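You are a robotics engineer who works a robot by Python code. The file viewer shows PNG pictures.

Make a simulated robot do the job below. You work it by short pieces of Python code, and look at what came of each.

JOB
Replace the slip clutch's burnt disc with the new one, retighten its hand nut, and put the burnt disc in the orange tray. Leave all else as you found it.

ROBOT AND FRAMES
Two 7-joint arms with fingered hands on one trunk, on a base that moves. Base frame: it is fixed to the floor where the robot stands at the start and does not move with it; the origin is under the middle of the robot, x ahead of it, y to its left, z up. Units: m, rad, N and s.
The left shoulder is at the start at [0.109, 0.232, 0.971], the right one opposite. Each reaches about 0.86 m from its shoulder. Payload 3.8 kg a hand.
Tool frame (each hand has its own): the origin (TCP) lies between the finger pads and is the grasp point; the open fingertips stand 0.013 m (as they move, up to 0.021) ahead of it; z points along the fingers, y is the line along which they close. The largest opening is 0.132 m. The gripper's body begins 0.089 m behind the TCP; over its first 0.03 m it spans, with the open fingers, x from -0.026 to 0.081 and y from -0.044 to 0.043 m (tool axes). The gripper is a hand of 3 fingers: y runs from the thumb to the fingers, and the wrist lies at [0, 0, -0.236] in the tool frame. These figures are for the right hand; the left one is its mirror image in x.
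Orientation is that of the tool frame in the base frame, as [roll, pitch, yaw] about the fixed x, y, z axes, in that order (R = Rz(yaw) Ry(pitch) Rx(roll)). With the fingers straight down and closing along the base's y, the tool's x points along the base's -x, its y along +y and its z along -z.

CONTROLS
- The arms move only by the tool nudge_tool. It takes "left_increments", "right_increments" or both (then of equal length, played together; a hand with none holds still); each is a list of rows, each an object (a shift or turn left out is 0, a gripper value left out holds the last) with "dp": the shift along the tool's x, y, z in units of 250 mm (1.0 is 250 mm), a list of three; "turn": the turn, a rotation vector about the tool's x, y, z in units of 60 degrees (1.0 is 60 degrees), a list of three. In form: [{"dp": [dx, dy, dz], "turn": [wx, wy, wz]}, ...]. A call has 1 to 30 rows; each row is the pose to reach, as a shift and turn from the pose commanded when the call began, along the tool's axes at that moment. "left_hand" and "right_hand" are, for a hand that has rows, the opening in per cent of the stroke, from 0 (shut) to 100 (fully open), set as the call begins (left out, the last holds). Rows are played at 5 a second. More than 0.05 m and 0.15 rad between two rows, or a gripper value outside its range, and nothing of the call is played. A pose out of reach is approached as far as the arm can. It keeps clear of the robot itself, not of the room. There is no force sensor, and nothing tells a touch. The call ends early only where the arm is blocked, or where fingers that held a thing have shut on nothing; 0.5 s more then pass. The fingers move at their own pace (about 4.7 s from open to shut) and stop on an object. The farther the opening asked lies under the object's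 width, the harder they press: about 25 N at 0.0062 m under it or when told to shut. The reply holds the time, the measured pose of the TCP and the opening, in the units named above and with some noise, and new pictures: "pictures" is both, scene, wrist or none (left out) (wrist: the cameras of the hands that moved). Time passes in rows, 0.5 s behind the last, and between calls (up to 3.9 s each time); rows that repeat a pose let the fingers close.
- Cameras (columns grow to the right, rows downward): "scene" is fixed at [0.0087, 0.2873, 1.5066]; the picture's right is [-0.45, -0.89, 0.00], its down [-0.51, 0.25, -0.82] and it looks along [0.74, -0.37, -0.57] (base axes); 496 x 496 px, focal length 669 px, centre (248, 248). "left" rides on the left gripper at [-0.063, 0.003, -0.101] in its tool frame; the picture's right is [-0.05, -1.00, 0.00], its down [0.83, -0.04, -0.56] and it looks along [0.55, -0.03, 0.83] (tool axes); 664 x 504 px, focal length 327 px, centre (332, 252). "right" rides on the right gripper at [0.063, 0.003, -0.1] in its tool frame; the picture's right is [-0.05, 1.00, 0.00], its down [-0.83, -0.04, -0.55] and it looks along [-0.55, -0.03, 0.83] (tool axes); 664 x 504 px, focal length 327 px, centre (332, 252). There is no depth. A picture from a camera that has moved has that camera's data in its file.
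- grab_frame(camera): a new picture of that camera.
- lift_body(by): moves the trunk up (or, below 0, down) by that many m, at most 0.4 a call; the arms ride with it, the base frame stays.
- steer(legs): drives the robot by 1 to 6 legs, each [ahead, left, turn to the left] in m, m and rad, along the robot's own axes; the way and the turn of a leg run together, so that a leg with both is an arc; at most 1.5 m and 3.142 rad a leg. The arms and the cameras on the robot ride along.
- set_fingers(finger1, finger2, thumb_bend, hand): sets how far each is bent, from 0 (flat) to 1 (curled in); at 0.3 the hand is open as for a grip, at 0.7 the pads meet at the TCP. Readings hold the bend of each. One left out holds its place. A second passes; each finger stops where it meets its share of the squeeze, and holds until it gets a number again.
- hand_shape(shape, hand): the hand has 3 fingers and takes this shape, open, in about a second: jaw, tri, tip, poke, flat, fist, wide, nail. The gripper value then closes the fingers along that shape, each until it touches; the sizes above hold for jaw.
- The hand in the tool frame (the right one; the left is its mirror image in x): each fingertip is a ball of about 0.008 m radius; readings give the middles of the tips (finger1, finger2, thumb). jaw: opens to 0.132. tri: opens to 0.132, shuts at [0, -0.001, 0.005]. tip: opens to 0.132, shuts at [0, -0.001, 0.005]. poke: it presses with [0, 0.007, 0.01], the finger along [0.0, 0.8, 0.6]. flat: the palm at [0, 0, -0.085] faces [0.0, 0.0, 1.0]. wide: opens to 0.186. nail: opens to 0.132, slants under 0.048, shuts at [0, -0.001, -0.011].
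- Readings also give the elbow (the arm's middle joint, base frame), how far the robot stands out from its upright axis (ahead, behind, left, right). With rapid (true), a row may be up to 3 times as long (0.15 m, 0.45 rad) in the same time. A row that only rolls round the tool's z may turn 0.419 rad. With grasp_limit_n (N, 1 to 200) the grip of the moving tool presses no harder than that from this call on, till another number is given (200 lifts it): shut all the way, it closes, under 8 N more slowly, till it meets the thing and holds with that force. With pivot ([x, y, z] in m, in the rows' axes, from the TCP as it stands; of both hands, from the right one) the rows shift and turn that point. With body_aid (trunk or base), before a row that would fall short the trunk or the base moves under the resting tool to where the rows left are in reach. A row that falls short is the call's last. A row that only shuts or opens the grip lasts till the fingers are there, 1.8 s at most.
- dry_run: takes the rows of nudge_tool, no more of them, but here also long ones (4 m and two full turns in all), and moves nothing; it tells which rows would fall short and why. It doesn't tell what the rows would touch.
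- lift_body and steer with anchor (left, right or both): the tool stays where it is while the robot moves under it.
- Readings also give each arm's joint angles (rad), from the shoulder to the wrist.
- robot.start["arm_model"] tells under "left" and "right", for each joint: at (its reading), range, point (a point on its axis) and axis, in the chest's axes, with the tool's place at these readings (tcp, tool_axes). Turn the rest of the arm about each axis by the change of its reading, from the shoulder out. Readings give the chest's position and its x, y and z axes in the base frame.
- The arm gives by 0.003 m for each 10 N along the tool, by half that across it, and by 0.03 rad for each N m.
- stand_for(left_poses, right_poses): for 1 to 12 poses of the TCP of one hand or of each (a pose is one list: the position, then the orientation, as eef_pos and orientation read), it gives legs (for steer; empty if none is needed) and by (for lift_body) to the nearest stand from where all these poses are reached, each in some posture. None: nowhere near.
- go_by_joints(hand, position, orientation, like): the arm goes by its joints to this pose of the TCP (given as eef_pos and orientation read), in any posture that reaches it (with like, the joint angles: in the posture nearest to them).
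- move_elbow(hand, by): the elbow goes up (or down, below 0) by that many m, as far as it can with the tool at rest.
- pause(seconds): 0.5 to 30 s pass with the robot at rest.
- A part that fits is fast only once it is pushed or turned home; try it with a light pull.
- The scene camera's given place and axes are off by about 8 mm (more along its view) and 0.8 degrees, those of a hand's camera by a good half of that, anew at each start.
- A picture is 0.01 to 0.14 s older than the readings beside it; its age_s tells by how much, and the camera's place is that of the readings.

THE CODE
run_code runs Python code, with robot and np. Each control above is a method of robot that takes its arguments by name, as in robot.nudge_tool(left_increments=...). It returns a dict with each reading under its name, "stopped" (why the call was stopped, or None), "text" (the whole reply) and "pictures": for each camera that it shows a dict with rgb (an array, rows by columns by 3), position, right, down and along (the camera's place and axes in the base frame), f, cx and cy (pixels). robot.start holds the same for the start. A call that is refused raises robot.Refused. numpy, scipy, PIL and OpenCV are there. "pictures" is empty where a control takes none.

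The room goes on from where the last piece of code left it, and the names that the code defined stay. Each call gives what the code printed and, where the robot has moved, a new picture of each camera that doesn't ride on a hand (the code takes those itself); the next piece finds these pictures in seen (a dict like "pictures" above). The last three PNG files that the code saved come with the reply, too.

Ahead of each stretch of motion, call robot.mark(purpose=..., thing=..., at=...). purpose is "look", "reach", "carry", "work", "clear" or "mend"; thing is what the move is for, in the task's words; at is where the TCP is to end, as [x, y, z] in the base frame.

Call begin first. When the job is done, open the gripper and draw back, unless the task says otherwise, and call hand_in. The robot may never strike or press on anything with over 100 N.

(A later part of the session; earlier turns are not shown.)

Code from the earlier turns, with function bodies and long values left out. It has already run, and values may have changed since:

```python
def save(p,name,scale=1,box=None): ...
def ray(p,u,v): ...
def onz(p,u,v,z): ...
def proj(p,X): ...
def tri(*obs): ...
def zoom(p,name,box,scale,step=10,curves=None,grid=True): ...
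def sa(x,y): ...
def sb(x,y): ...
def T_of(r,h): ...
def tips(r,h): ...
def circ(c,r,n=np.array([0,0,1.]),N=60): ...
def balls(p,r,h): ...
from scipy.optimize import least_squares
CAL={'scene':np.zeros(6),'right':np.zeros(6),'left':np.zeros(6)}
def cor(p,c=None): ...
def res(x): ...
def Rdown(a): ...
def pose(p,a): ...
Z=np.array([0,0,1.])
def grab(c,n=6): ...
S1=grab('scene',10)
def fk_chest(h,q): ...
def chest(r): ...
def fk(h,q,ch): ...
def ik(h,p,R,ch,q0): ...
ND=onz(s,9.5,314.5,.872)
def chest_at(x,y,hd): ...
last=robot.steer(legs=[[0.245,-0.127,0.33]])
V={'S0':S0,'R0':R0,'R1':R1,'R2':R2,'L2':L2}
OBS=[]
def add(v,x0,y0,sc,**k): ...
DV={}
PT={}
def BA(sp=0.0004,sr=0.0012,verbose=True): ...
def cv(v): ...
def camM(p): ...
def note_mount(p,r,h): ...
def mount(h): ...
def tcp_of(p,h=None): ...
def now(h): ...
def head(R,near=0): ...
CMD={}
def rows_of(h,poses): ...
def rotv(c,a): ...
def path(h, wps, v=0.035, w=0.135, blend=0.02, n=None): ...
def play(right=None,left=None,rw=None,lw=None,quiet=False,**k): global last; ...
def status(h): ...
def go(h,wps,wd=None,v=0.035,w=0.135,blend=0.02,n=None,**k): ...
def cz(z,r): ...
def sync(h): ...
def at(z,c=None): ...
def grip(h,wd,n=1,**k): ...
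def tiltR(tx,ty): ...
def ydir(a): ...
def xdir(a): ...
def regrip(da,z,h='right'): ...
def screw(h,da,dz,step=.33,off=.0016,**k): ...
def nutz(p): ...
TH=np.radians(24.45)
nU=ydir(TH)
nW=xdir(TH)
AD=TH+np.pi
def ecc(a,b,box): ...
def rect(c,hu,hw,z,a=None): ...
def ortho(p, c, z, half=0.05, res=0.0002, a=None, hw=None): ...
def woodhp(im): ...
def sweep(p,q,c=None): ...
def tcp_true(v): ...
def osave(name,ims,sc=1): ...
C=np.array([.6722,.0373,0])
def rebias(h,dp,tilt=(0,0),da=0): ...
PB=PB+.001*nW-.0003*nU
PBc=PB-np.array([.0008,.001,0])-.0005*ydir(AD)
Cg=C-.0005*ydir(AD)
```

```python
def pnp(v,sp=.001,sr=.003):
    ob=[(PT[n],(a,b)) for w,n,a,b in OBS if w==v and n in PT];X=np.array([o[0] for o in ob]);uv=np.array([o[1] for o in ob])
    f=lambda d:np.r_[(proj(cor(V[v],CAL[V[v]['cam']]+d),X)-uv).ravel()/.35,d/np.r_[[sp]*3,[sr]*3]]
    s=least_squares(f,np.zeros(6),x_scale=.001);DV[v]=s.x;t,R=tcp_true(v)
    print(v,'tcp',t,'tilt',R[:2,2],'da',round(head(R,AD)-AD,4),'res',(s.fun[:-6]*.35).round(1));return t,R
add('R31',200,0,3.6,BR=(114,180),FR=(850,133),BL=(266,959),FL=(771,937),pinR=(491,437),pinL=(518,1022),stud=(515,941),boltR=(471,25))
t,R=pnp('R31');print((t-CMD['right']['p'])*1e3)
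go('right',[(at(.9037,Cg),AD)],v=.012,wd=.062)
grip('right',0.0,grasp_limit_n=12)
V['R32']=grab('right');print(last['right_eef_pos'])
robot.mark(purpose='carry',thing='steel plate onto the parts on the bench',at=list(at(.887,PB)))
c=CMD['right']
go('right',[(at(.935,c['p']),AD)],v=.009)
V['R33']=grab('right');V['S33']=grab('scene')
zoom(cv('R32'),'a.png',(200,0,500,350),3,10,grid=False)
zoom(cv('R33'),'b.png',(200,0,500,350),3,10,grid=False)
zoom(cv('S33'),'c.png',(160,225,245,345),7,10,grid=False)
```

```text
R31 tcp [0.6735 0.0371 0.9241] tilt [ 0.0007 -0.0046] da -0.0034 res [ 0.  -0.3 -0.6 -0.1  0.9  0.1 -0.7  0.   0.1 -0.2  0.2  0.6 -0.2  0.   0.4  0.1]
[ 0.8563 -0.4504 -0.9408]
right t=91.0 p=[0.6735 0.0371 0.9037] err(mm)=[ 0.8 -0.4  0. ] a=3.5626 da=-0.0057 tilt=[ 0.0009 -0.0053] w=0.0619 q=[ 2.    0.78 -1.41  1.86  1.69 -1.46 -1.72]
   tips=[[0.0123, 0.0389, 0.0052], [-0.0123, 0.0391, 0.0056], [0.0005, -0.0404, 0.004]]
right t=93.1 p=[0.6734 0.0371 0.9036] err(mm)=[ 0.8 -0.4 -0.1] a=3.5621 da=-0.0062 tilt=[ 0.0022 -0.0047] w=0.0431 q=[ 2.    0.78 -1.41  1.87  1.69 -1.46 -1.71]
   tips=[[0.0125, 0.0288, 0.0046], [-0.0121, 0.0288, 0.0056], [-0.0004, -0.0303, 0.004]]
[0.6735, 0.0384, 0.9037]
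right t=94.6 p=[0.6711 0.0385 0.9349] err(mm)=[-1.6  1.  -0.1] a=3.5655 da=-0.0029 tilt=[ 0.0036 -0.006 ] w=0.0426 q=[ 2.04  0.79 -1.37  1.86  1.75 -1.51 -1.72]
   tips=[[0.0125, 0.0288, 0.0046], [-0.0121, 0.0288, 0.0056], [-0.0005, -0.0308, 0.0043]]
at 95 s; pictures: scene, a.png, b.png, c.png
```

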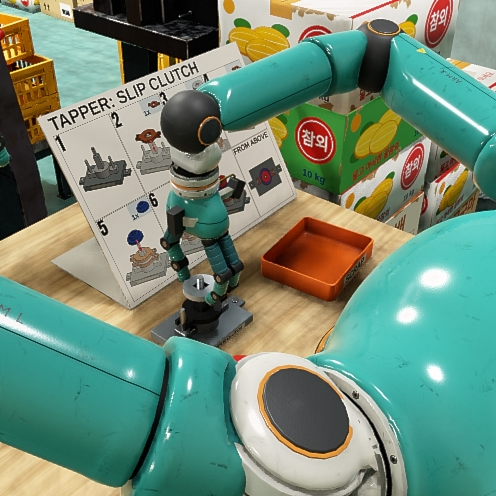

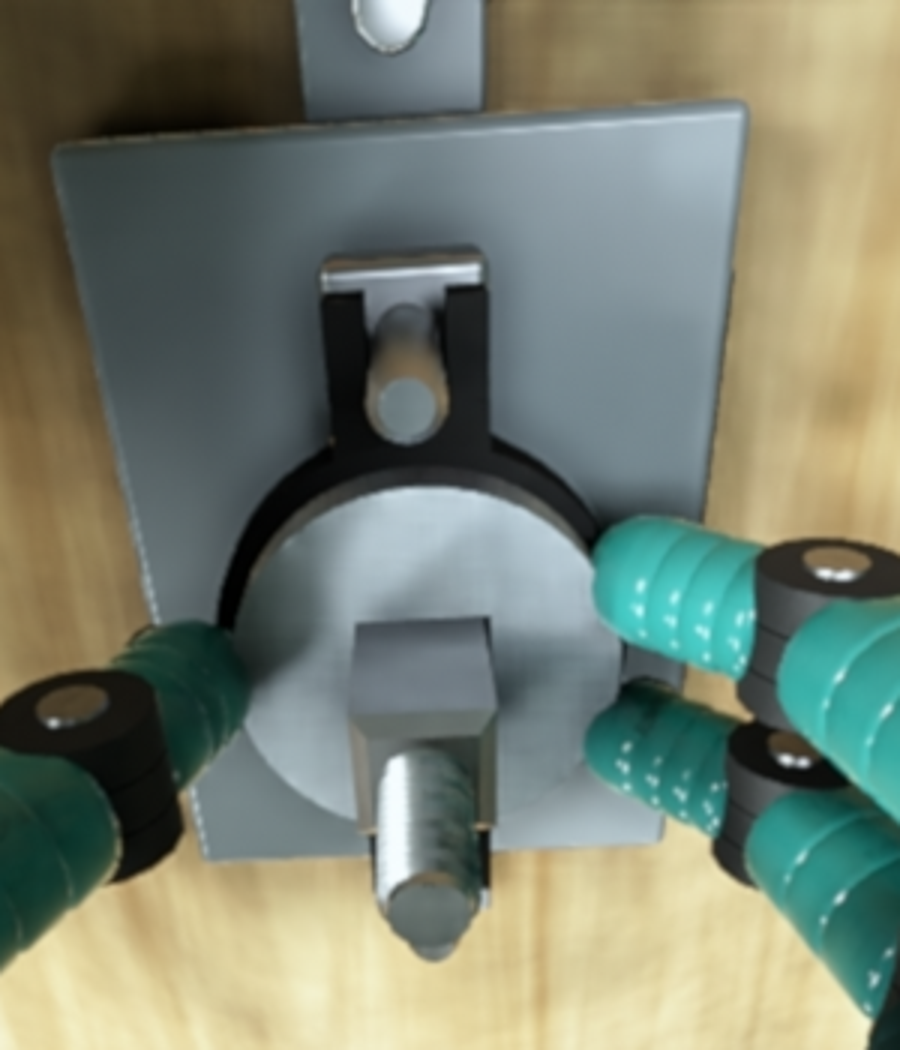

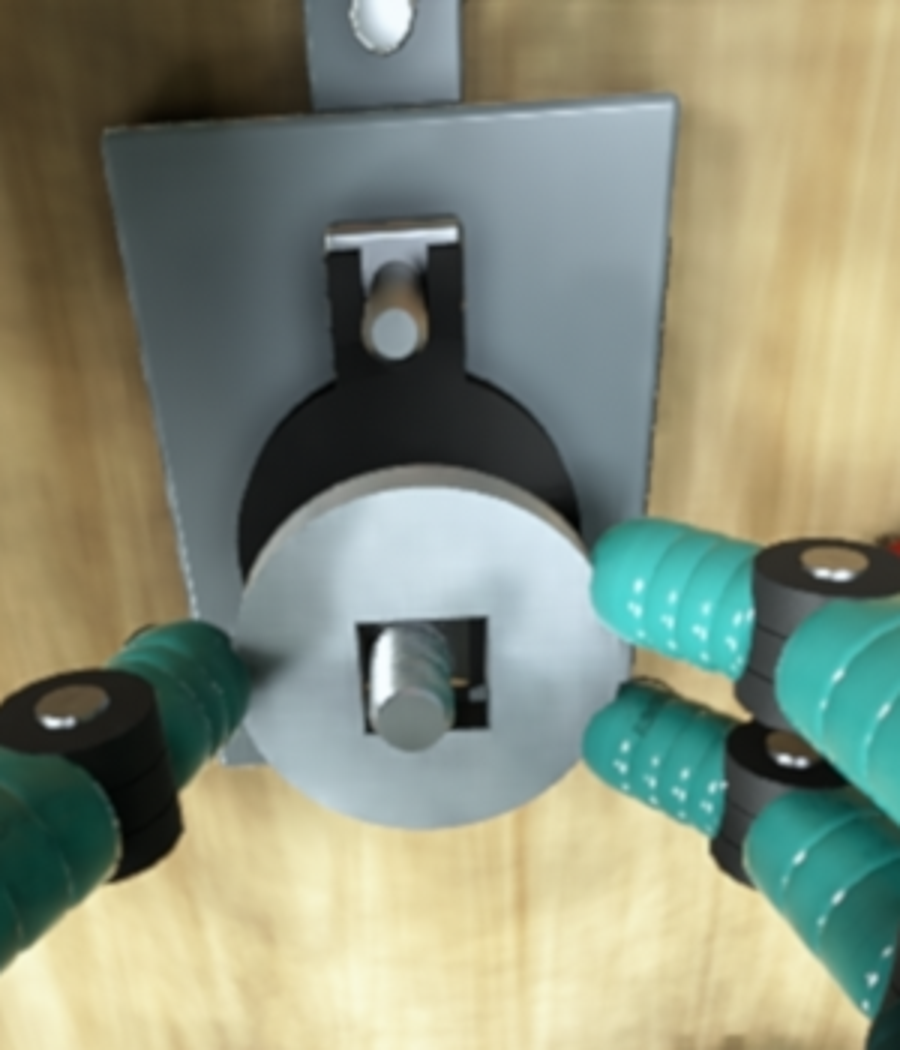

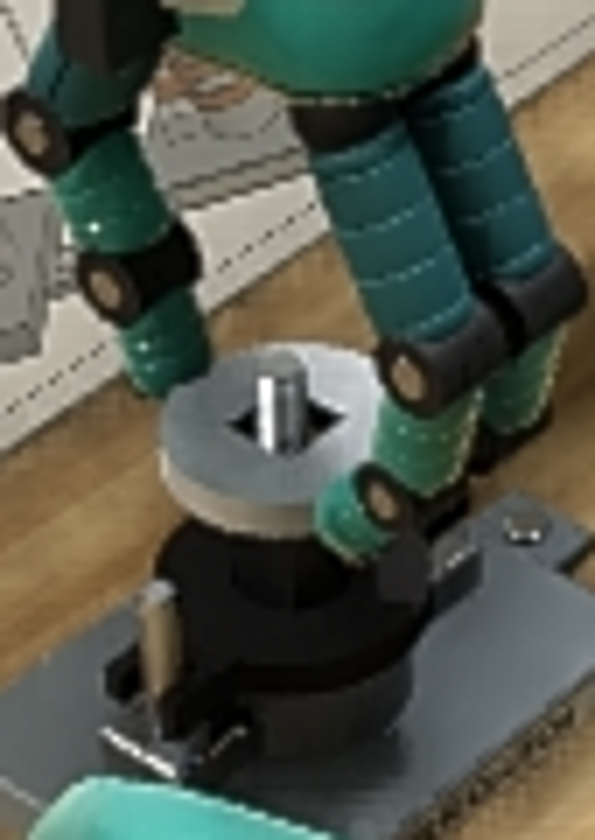

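```python
c=CMD['right'];PS=PBc+.0003*nU
go('right',[(at(.978,c['p']),AD),(at(.976,C-.03*nU+.085*nW),AD),(at(.92,PS),AD),(at(.894,PS),AD)],v=.03,blend=.012,quiet=True)
go('right',[(at(.8868,PS),AD)],v=.006)
V['R34']=grab('right');print(last['right_eef_pos'])
robot.mark(purpose='clear',thing='steel plate',at=list(at(.92,PB)))
grip('right',.064,n=1)
V['R35']=grab('right');print(last['right_eef_pos'])
zoom(cv('R34'),'a.png',(200,70,500,330),3,10,grid=False)
zoom(cv('R35'),'b.png',(200,70,500,330),3,10,grid=False)
print(CMD['left'],last['left_joint angles'])
for a in[TH+np.pi]:
  for p in [ND+Z*.1,ND,at(.98),at(.89)]:
    q,e=ik('left',p,Rdown(a),chest(last),np.array(last['left_joint angles'][:6]+[1.]));print(q.round(2),e,fk('left',q,chest(last))[2][3])
tc=np.array([onz(cv('R2'),x/2,y/2,.883) for x,y in[(340,122),(592,36),(660,280),(445,338)]]);print(tc,tc.mean(0))
```

```text
right t=98.3 p=[0.511  0.1954 0.8878] err(mm)=[-0.9  0.1  1. ] a=3.5652 da=-0.0031 tilt=[ 0.0018 -0.006 ] w=0.0427 q=[ 2.16  0.16 -1.44  1.52  1.72 -1.41 -1.42]
   tips=[[0.0125, 0.0288, 0.0046], [-0.0121, 0.0288, 0.0056], [-0.0005, -0.0308, 0.0043]]
[0.5115, 0.1947, 0.8874]
right t=99.5 p=[0.5108 0.1945 0.8869] err(mm)=[-1.1 -0.8  0.1] a=3.5639 da=-0.0044 tilt=[ 0.0021 -0.0054] w=0.0633 q=[ 2.16  0.16 -1.44  1.52  1.72 -1.4  -1.42]
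   tips=[[0.0125, 0.0403, 0.0048], [-0.0115, 0.0401, 0.0052], [-0.0001, -0.0411, 0.0038]]
[0.5108, 0.1951, 0.8859]
{'p': array([0.6524, 0.3235, 1.1761]), 'R': array([[-0.9447, -0.3279, -0.001 ],
       [-0.3279,  0.9447, -0.0029],
       [ 0.0019, -0.0025, -1.    ]]), 'a': np.float64(1.9049152583711213)} [2.311, 1.234, -1.274, 1.382, -1.185, 2.011, -0.806]
[ 2.03  0.85 -1.4   1.07 -1.38  1.63  0.75] 3.571499955803926e-07 [0.5064 0.3518 1.1867]
[ 1.88  0.82 -1.44  1.11 -1.45  1.46  0.78] 3.1862860656822783e-07 [0.5086 0.358  1.1379]
[ 2.11  0.69 -1.3   1.74 -1.33  1.59  1.61] 6.143118935049696e-06 [0.5333 0.3018 1.2039]
[ 1.96  0.64 -1.38  1.78 -1.5   1.48  1.64] 3.306930207338912e-07 [0.541  0.305  1.1503]
[[ 0.7146 -0.2824  0.883 ]
 [ 0.6391 -0.159   0.883 ]
 [ 0.747  -0.0919  0.883 ]
 [ 0.8213 -0.2155  0.883 ]] [ 0.7305 -0.1872  0.883 ]
at 100 s; pictures: scene, a.png, b.png
```

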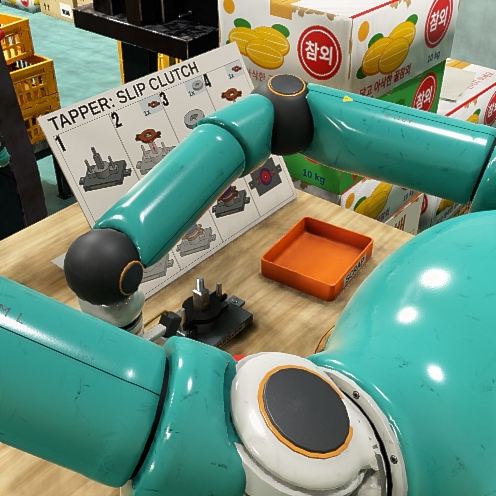

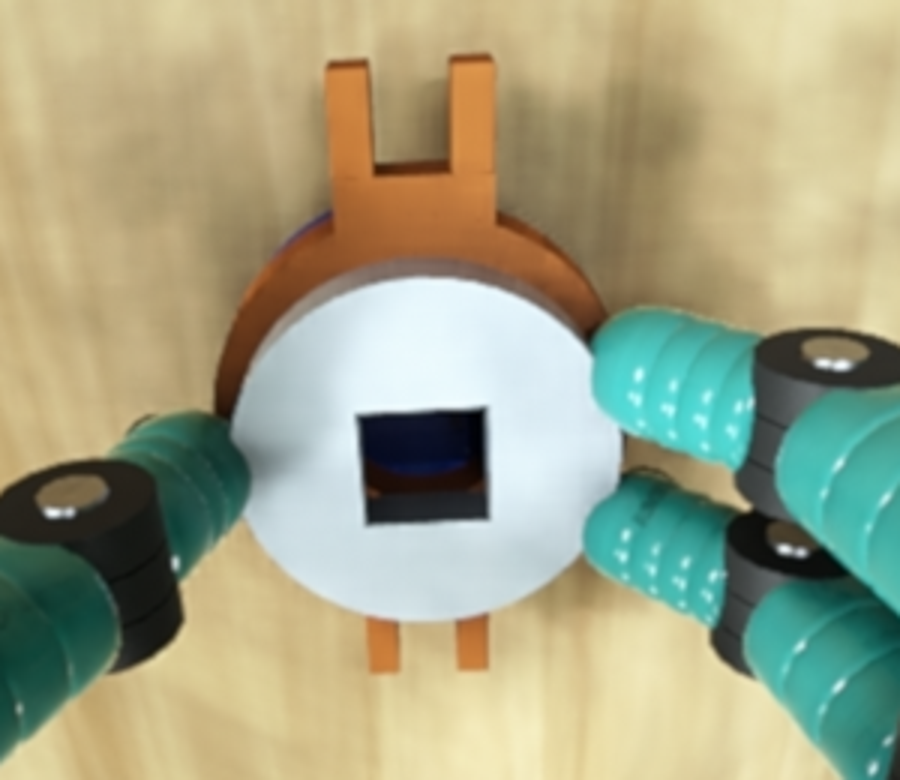

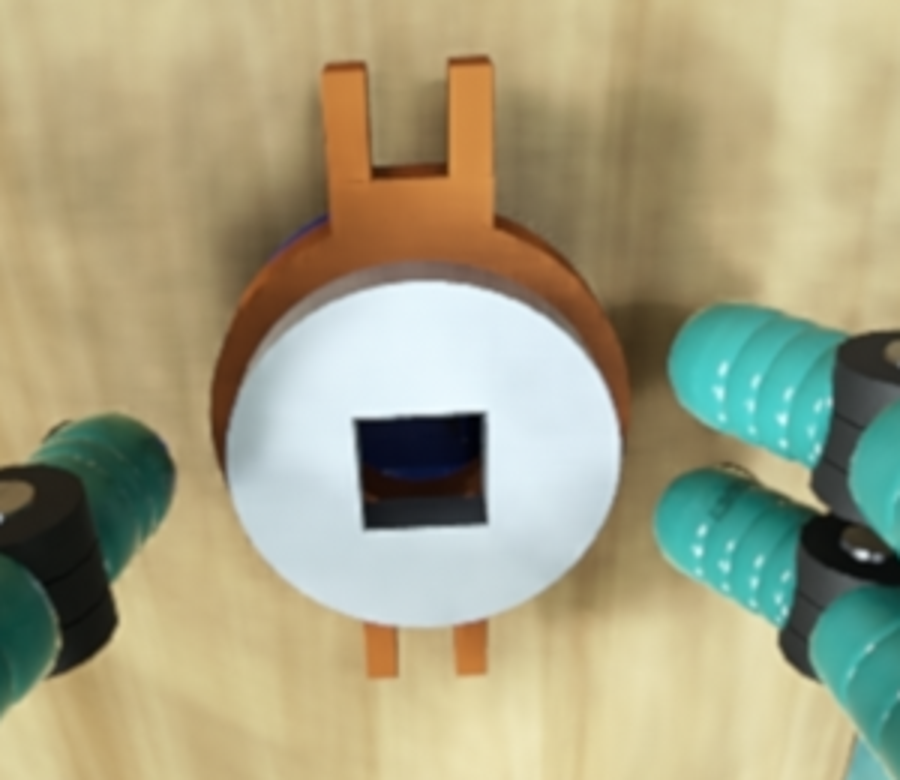

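```python
robot.mark(purpose='reach',thing='burnt disc (right hand) and new disc (left hand)',at=list(at(.895)))
CMD['left']['R']=Rdown(CMD['left']['a'])
pr=path('right',[(at(.972,PS),AD),(at(.972,Cg),AD),(at(.915,Cg),AD)],blend=.03)
pl=path('left',[([.745,.298,1.06],3.0)],n=len(pr))
play(right=pr,left=pl,rw=.068,lw=.07)
V['R36']=grab('right');V['L36']=grab('left')
go('right',[(at(.895,Cg),AD)],v=.012)
grip('right',0.0,grasp_limit_n=12)
V['R37']=grab('right')
zoom(cv('R37'),'a.png',(200,0,500,350),3,10,grid=False)
save(V['L36'],'b.png',2)
```

```text
right t=102.5 p=[0.672  0.0369 0.9163] err(mm)=[-0.7 -0.6  1.3] a=3.5660 da=-0.0024 tilt=[ 0.0018 -0.0047] w=0.0671 q=[ 2.02  0.78 -1.4   1.87  1.72 -1.48 -1.71]
   tips=[[0.0118, 0.042, 0.005], [-0.0121, 0.0422, 0.0045], [-0.0003, -0.0434, 0.0036]]
left t=102.5 p=[0.743  0.2979 1.0595] err(mm)=[-2.  -0.1 -0.5] a=2.9977 da=-0.0023 tilt=[ 0.0005 -0.002 ] w=0.0695 q=[ 2.28  1.03 -1.6   1.26 -1.17  1.66  0.21]
   tips=[[-0.0124, 0.0431, 0.0058], [0.0114, 0.0427, 0.0058], [-0.0006, -0.044, 0.0043]]
right t=103.6 p=[0.6729 0.0372 0.896 ] err(mm)=[ 0.2 -0.3  1. ] a=3.5640 da=-0.0043 tilt=[ 0.0027 -0.0073] w=0.0671 q=[ 1.98  0.77 -1.42  1.87  1.67 -1.45 -1.71]
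   tips=[[0.0118, 0.042, 0.005], [-0.0121, 0.0422, 0.0045], [-0.0003, -0.0434, 0.0036]]
right t=105.2 p=[0.6734 0.0373 0.896 ] err(mm)=[ 0.8 -0.2  1. ] a=3.5631 da=-0.0052 tilt=[ 0.0031 -0.0066] w=0.0483 q=[ 1.98  0.77 -1.42  1.87  1.67 -1.45 -1.71]
   tips=[[0.011, 0.032, 0.0053], [-0.0114, 0.0321, 0.0049], [-0.0009, -0.0342, 0.003]]
at 105 s; pictures: scene, a.png, b.png
```

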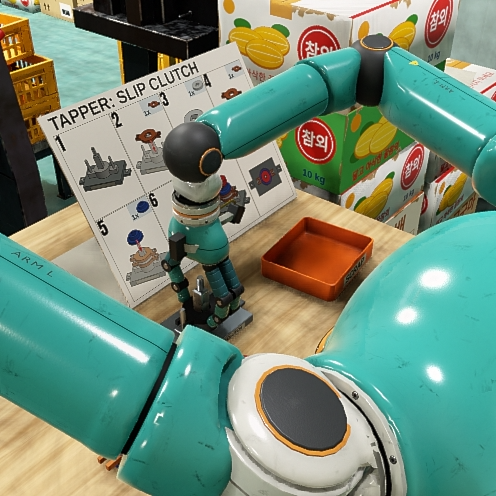

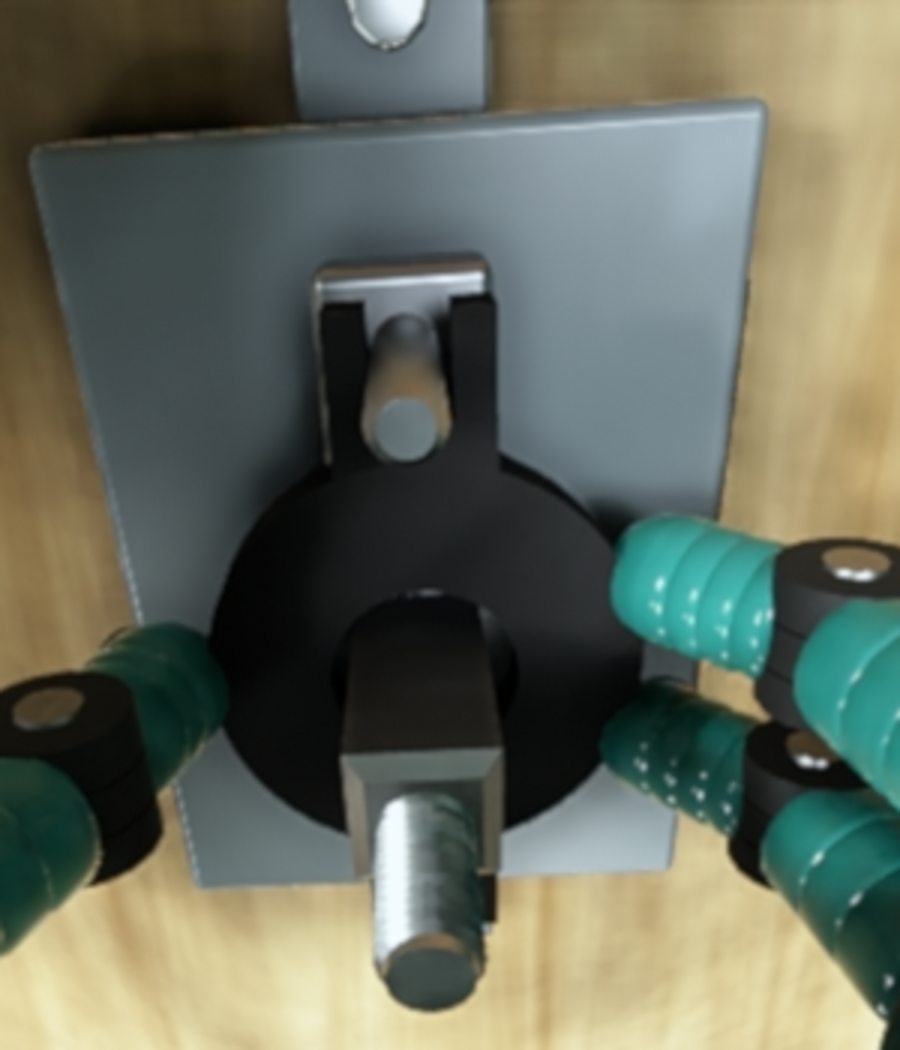

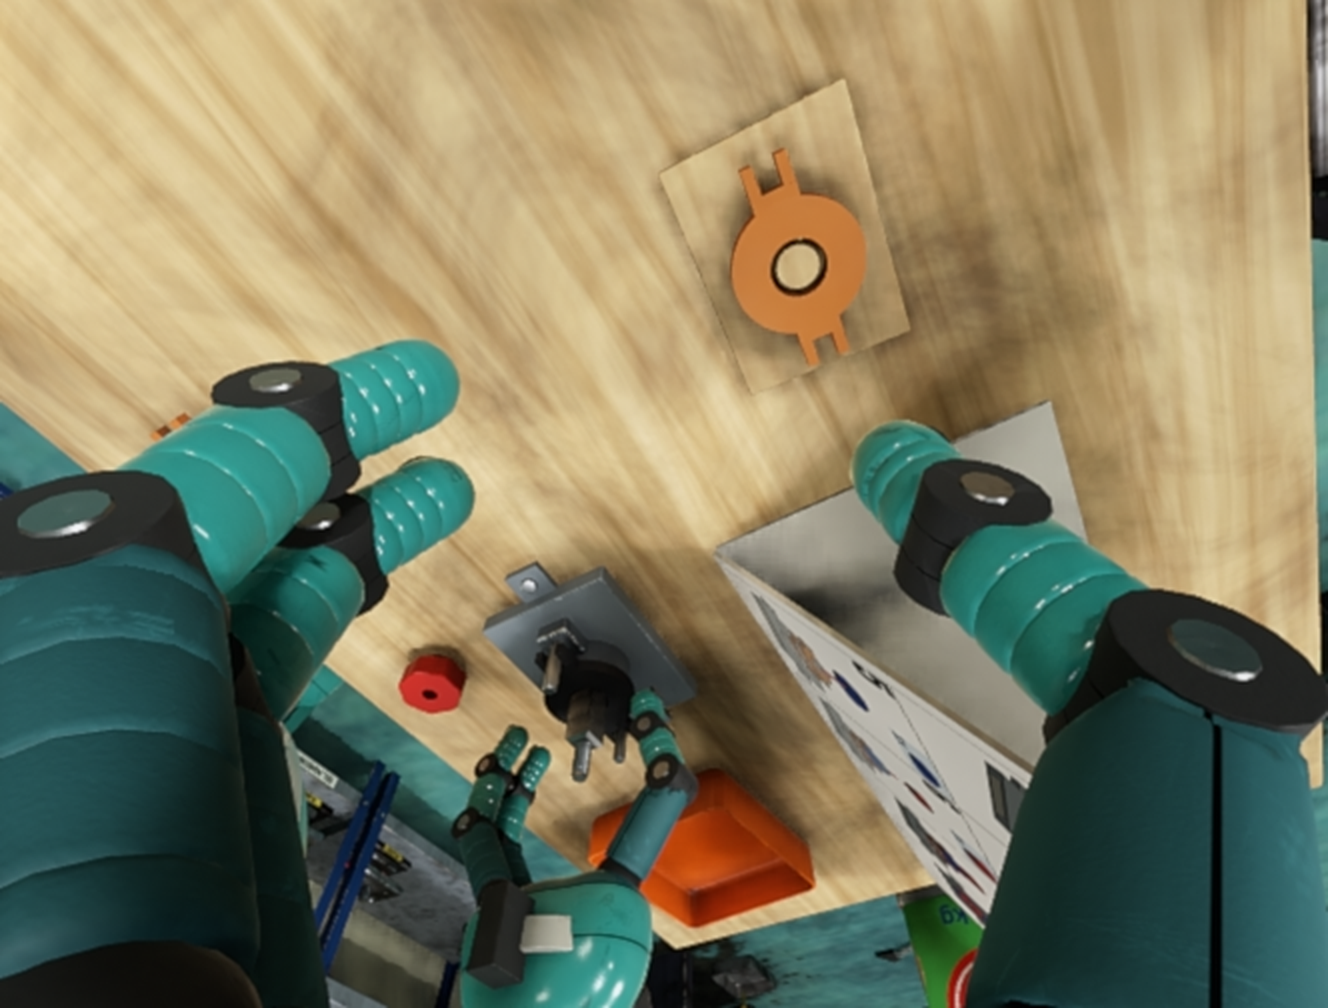

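```python
TR=np.array([.7305,-.1872,0]);AT=np.radians(121.3)
robot.mark(purpose='carry',thing='burnt disc to the orange tray',at=list(at(.869,TR)))
c=CMD['right']
go('right',[(at(.978,c['p']+.0006*nU),AD)],v=.014)
V['R38']=grab('right');V['L38']=grab('left')
zoom(cv('R38'),'a.png',(200,0,500,350),2.5,10,grid=False)
zoom(cv('L38'),'b.png',(320,30,470,205),7,10,grid=False)
zoom(cv('L38'),'c.png',(190,265,375,405),7,10,grid=False)
```

```text
right t=107.2 p=[0.672  0.0376 0.9794] err(mm)=[-1.2 -0.2  1.4] a=3.5642 da=-0.0041 tilt=[ 0.0016 -0.004 ] w=0.0482 q=[ 2.11  0.8  -1.33  1.83  1.83 -1.57 -1.74]
   tips=[[0.0116, 0.0308, 0.0051], [-0.0114, 0.0321, 0.0049], [-0.0009, -0.0342, 0.003]]
at 107 s; pictures: scene, a.png, b.png, c.png
```

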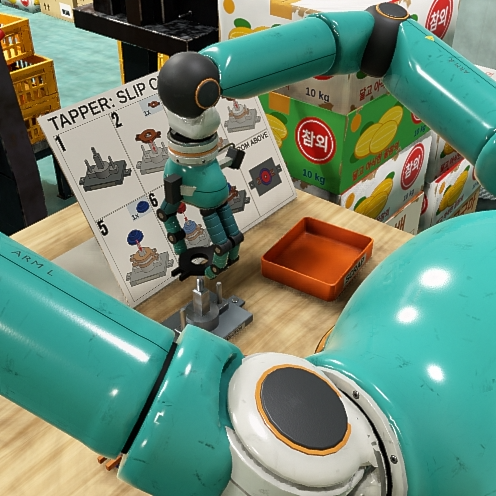

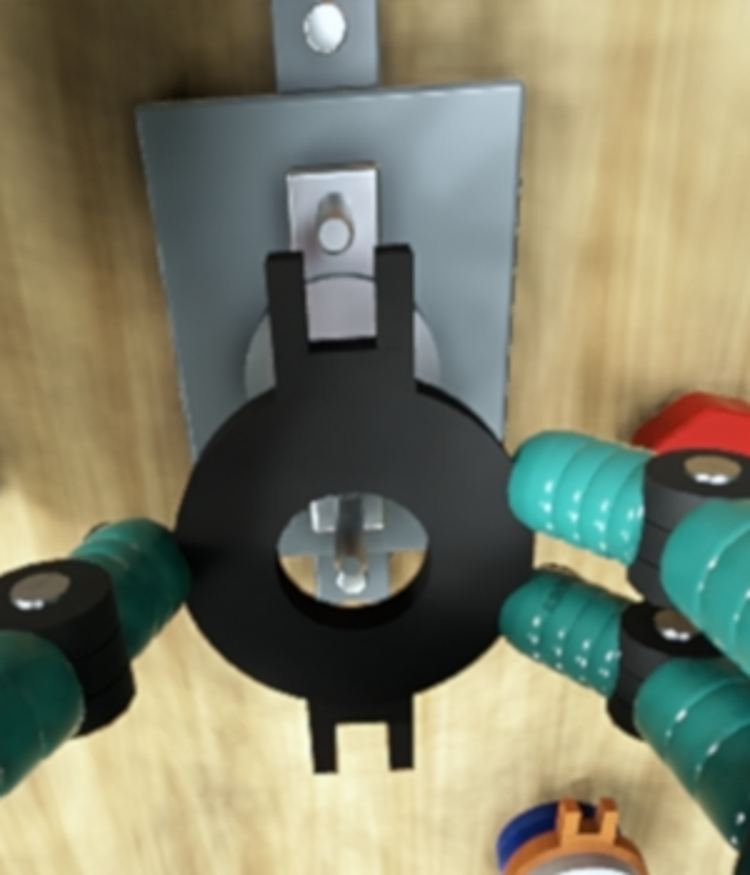

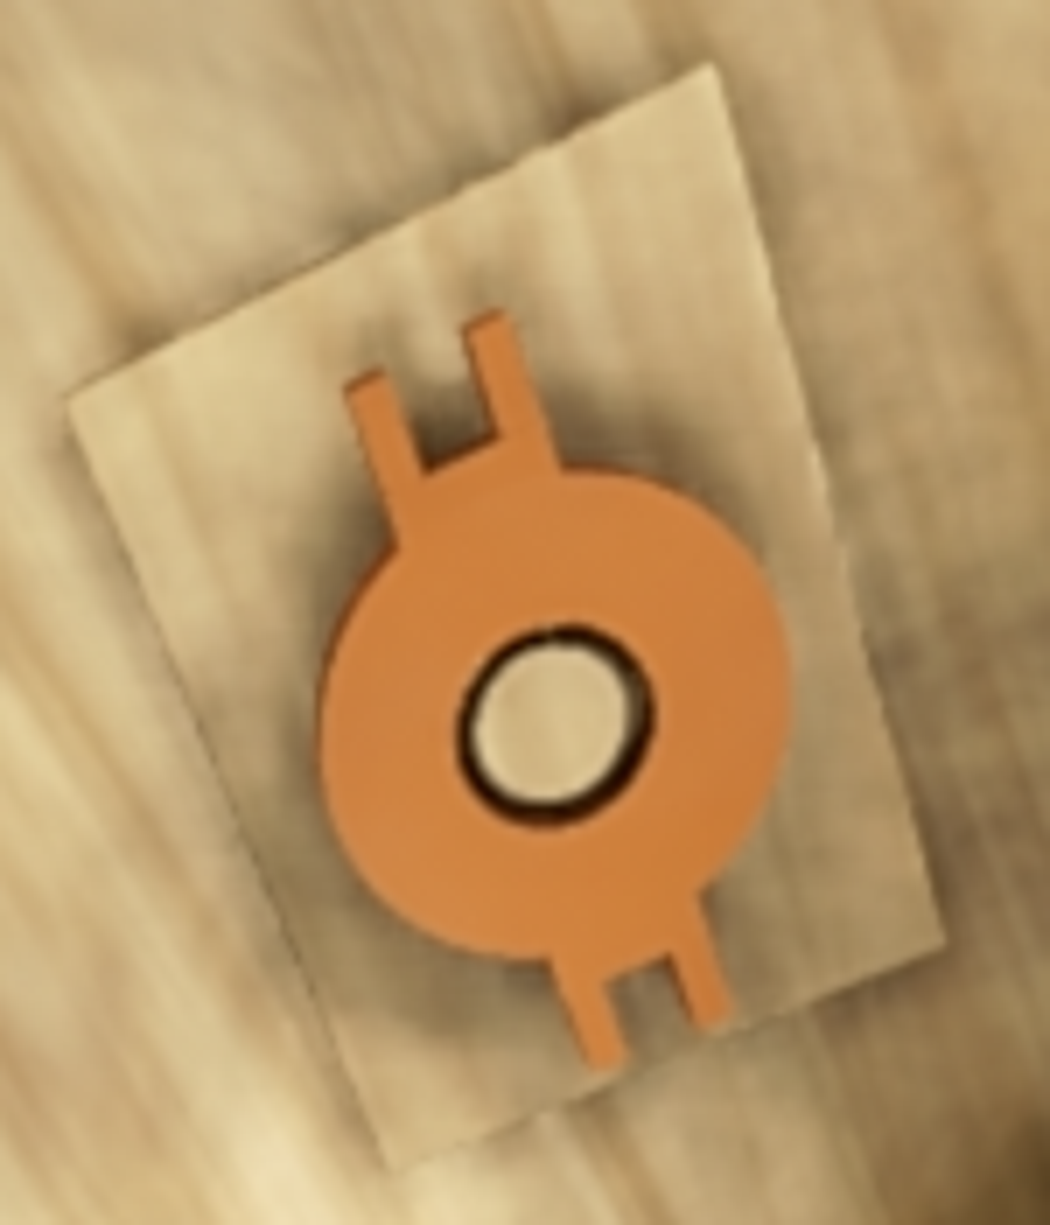

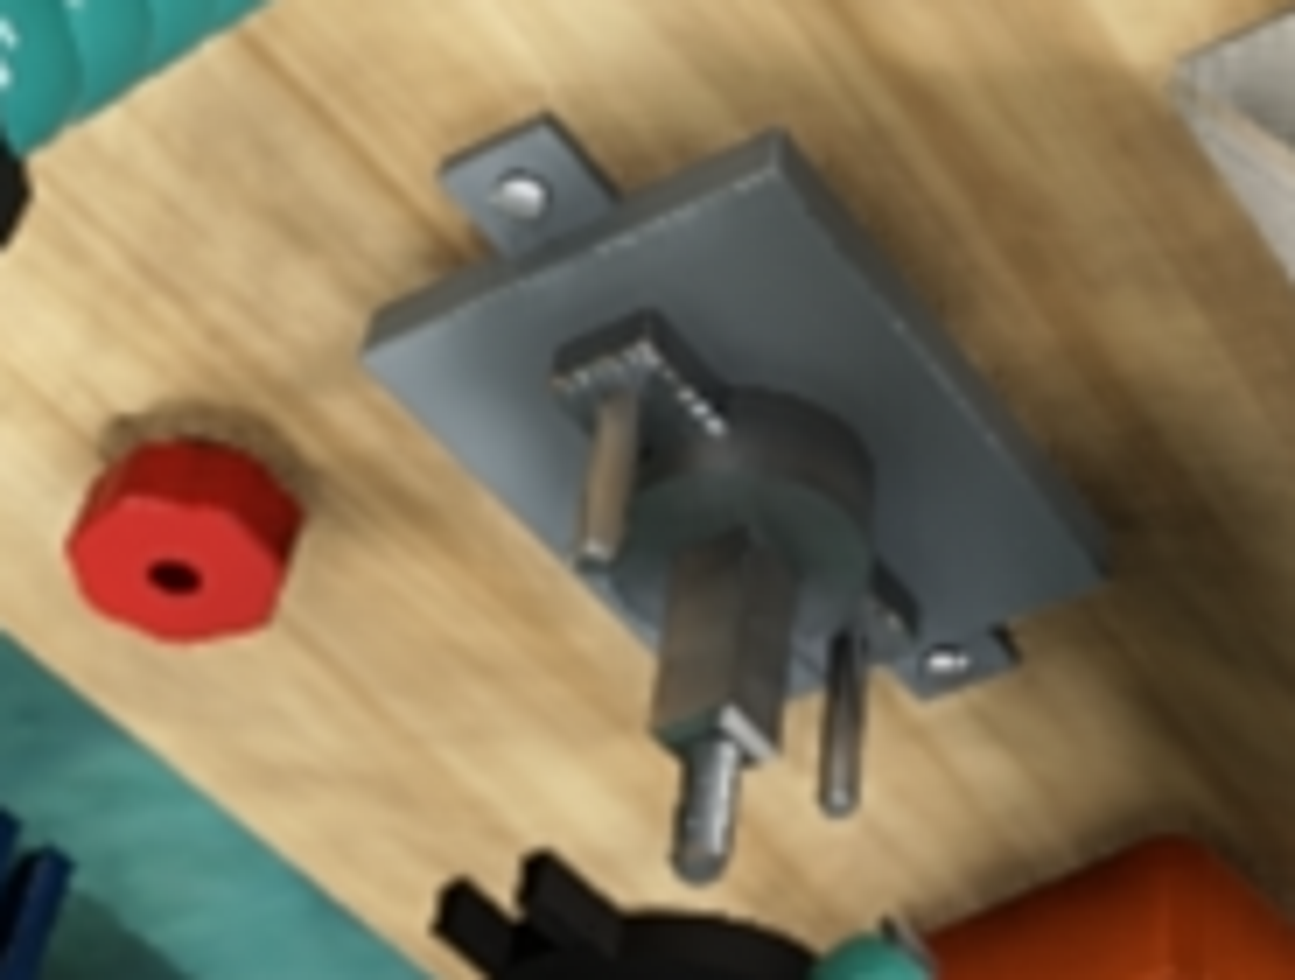

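```python
V['S1']=S1
add('L38',320,30,7,nd=(556,729),sLf=(427,477),sLb=(500,441),sRf=(606,983),sRb=(667,955),stFL=(66,400),stBL=(711,66),stBR=(947,940),stFR=(393,1172))
add('L38',190,265,7,FL=(362,356),BL=(779,166),BR=(1107,580),boltL=(522,197),boltR=(947,661),pinL=(595,560),pinR=(838,807),stud=(697,868))
add('S1',0,280,12,nd=(120,407),sRb=(352,262),sRf=(388,292),stFR=(728,462))
add('L2',0,0,2,stFL=(740,8),stFR=(952,17))
BA(sp=.001,sr=.003,verbose=False)
print(CAL,{k:PT[k] for k in['nd','sRb','sRf','stFR','stFL','stud']},DV['L38'])
zN=PT['nd'][2]
def pix(v,n): return [(a,b) for w,m,a,b in OBS if w==v and m==n][0]
g={n:onz(cv('L38'),*pix('L38',n),zN) for n in['sLf','sLb','sRf','sRb']}
d=g['sLf']+g['sLb']-g['sRf']-g['sRb'];AN=np.arctan2(d[1],d[0])+np.pi/2;ND=sum(g.values())/4;print(np.linalg.norm(d)/2,AN,ND)
pr=path('right',[(at(.975,C+(TR-C)*.35),AD-.35),(at(.94,TR),AT),(at(.905,TR),AT)],blend=.025)
pl=path('left',[(at(.93,ND),AN)],n=len(pr))
play(right=pr,left=pl)
V['R39']=grab('right');V['L39']=grab('left')
save(V['R39'],'a.png',1.5);zoom(cv('L39'),'b.png',(200,0,480,330),4,10,grid=False);save(V['L39'],'c.png',2)
```

```text
{'scene': array([-0.0071,  0.0137, -0.0016, -0.0108, -0.0033, -0.0048]), 'right': array([-0.002 ,  0.0044, -0.0056, -0.0056, -0.0059, -0.0011]), 'left': array([ 0.0025,  0.0036,  0.0052, -0.0001, -0.007 , -0.0001])} {'nd': array([0.7988, 0.2788, 0.8734]), 'sRb': array([0.8134, 0.2492, 0.8735]), 'sRf': array([0.8057, 0.2463, 0.8736]), 'stFR': array([0.7798, 0.2143, 0.8551]), 'stFL': array([0.743 , 0.3168, 0.8481]), 'stud': array([0.6722, 0.0369, 0.9447])} [-0.0002  0.     -0.0003 -0.0004 -0.0016  0.0002]
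0.06546114298856642 3.4791273713071575 [0.7987 0.2787 0.8734]
right t=110.6 p=[ 0.7289 -0.1881  0.9064] err(mm)=[-1.6 -0.9  1.4] a=2.1188 da=0.0017 tilt=[-0.0032 -0.0063] w=0.0481 q=[ 1.88  1.5  -1.45  2.19  1.72 -1.39 -0.69]
   tips=[[0.0116, 0.0308, 0.0051], [-0.0114, 0.0321, 0.0049], [-0.0009, -0.0342, 0.003]]
left t=110.6 p=[0.7986 0.2793 0.9302] err(mm)=[-0.   0.5  0.2] a=3.4787 da=-0.0004 tilt=[-0.0018 -0.0001] w=0.0696 q=[ 2.09  0.84 -1.67  1.09 -1.22  1.44  0.66]
   tips=[[-0.0124, 0.0431, 0.0058], [0.0114, 0.0427, 0.0058], [-0.0006, -0.044, 0.0043]]
at 111 s; pictures: scene, a.png, b.png, c.png
```

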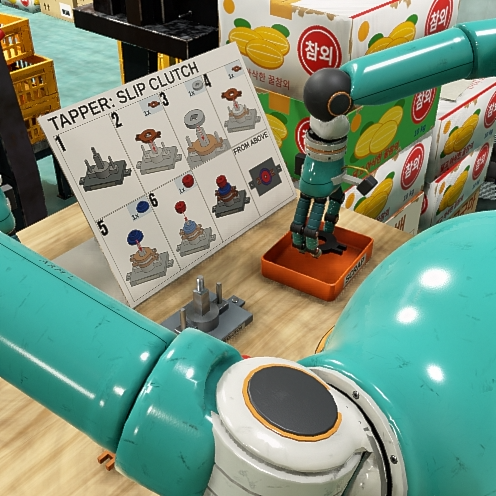

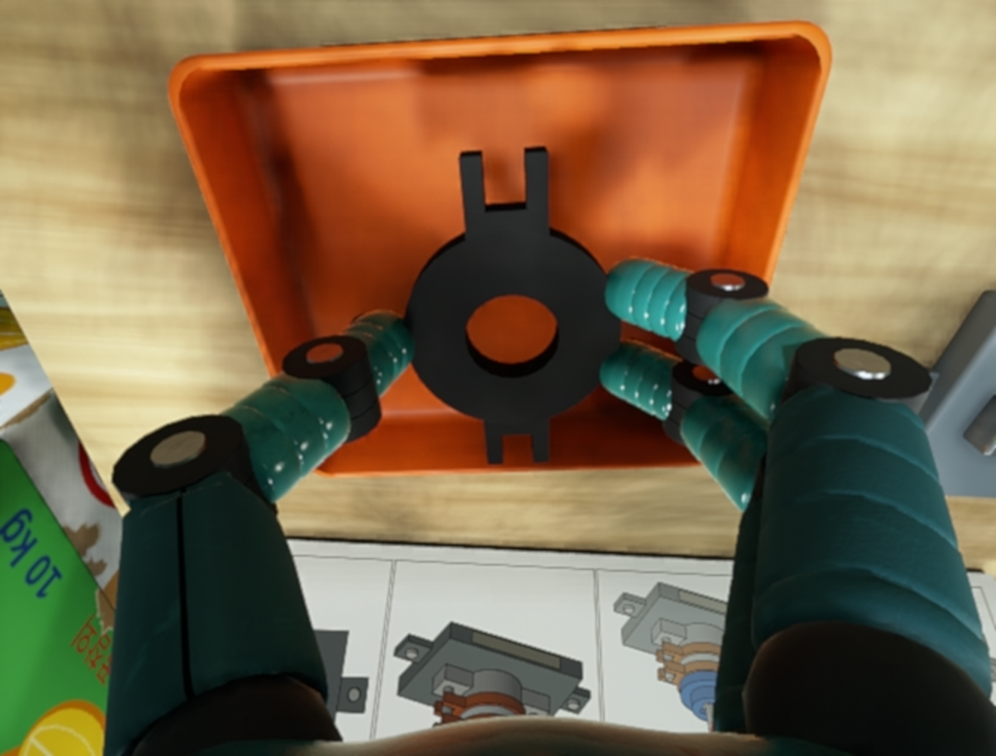

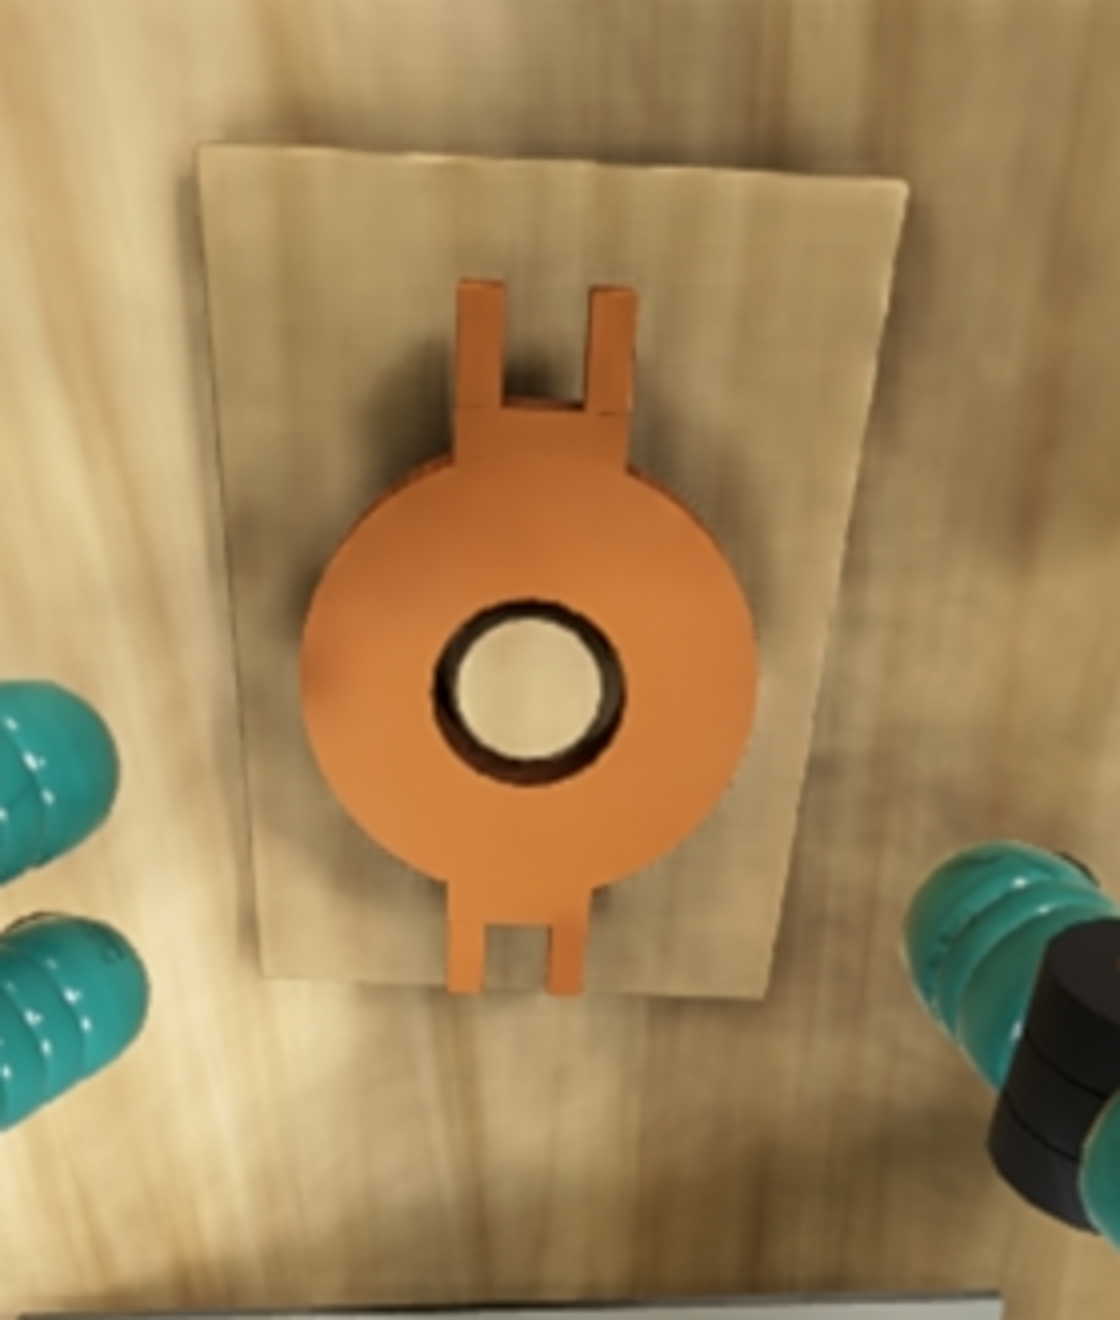

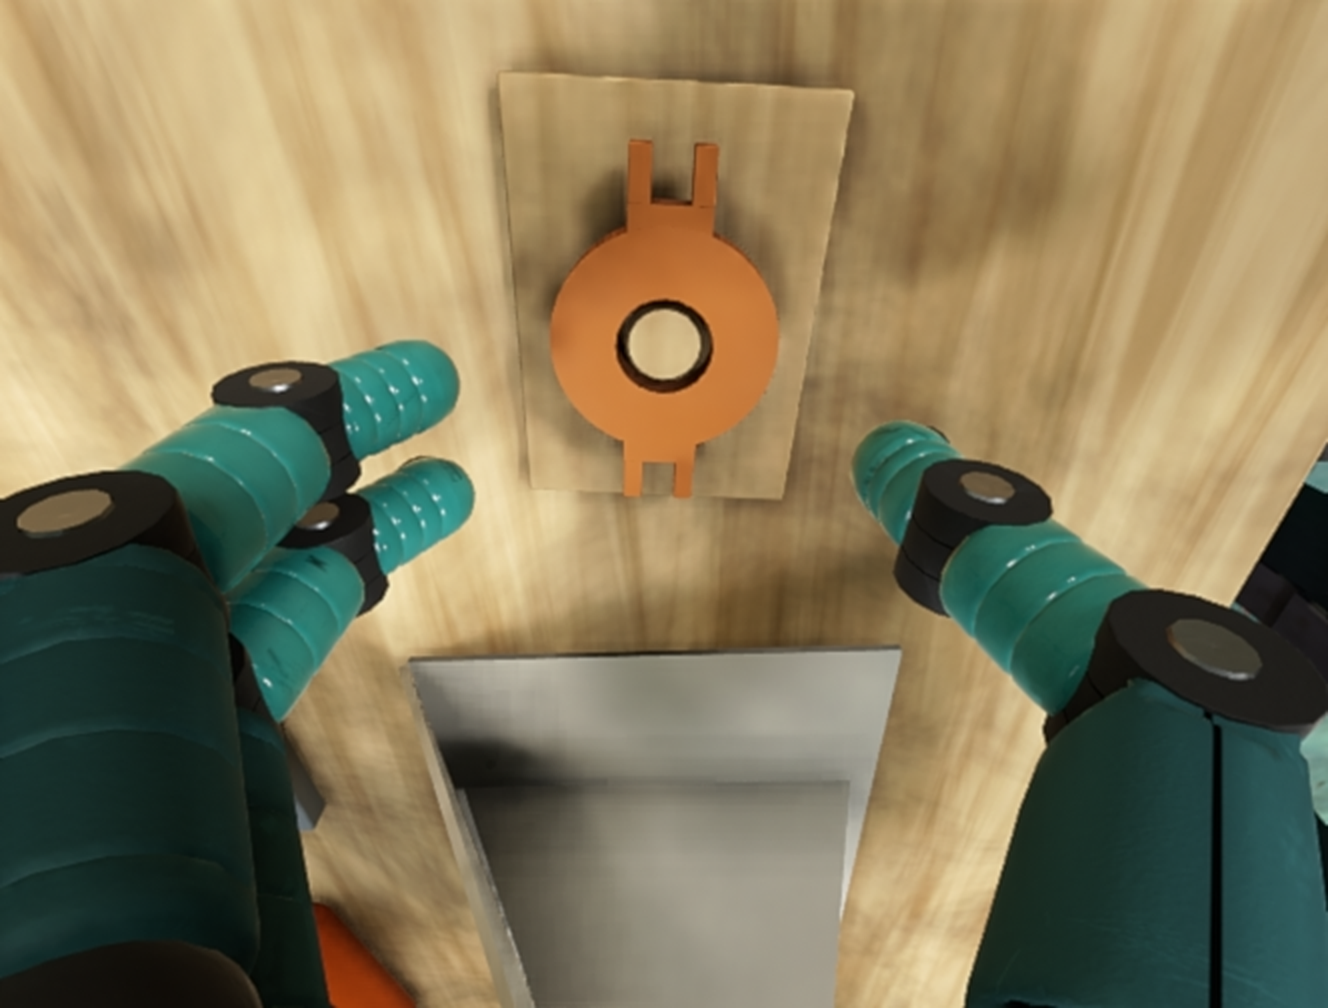

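```python
add('L39',200,0,4,nd=(529,695),sLf=(501,407),sLb=(584,411),sRf=(485,924),sRb=(550,926),stFL=(198,146),stBL=(908,184),stBR=(765,998),stFR=(263,975))
add('L39',0,0,2,bdB=(900,650));add('L38',0,0,2,bdB=(1051,402));add('S1',0,0,2.5,bdB=(127,655))
BA(sp=.001,sr=.003,verbose=False)
print(CAL,{k:PT[k] for k in['nd','sRb','sRf','sLf','sLb','stFR','stFL','stud']},DV['L38'],DV['L39'])
zN=np.mean([PT[k][2] for k in['nd','sRb','sRf']])
g={n:onz(cv('L39'),*pix('L39',n),zN) for n in['sLf','sLb','sRf','sRb']}
d=g['sLf']+g['sLb']-g['sRf']-g['sRb'];AN=np.arctan2(d[1],d[0])+np.pi/2;ND=sum(g.values())/4;print(np.linalg.norm(d)/2,AN,ND)
print(tcp_true('L39'),CMD['left']['p'],last['left_eef_pos'])
zoom(cv('L39'),'a.png',(100,140,560,320),3,10,grid=False,curves=balls(cor(V['L39']),last,'left'))
osave('b.png',[ortho(cv('R39'),TR,.883,.09,.0002,a=AT)])
```

```text
{'scene': array([-0.0072,  0.0143, -0.0029, -0.0099, -0.0032, -0.0044]), 'right': array([-0.0021,  0.0045, -0.0061, -0.0058, -0.0059, -0.0011]), 'left': array([ 0.0019,  0.0036,  0.0044, -0.0005, -0.0065, -0.001 ])} {'nd': array([0.7987, 0.2792, 0.8739]), 'sRb': array([0.8139, 0.2495, 0.8734]), 'sRf': array([0.8056, 0.2468, 0.874 ]), 'sLf': array([0.7833, 0.3089, 0.8764]), 'sLb': array([0.7922, 0.3112, 0.8718]), 'stFR': array([0.7798, 0.2147, 0.8557]), 'stFL': array([0.7428, 0.3176, 0.8543]), 'stud': array([0.6723, 0.0369, 0.945 ])} [ 0.0004 -0.0001 -0.     -0.     -0.0021  0.0001] [-0.0007  0.0001 -0.0002 -0.0003  0.0009 -0.0016]
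0.06554087492979348 3.483843594378345 [0.7987 0.2791 0.8738]
(array([0.798 , 0.2791, 0.9304]), array([[ 0.3325, -0.9431, -0.0018],
       [-0.9431, -0.3325, -0.0005],
       [-0.0002,  0.0019, -1.    ]])) [0.7987 0.2787 0.93  ] [0.7996, 0.2794, 0.9306]
at 111 s; pictures: a.png, b.png
```

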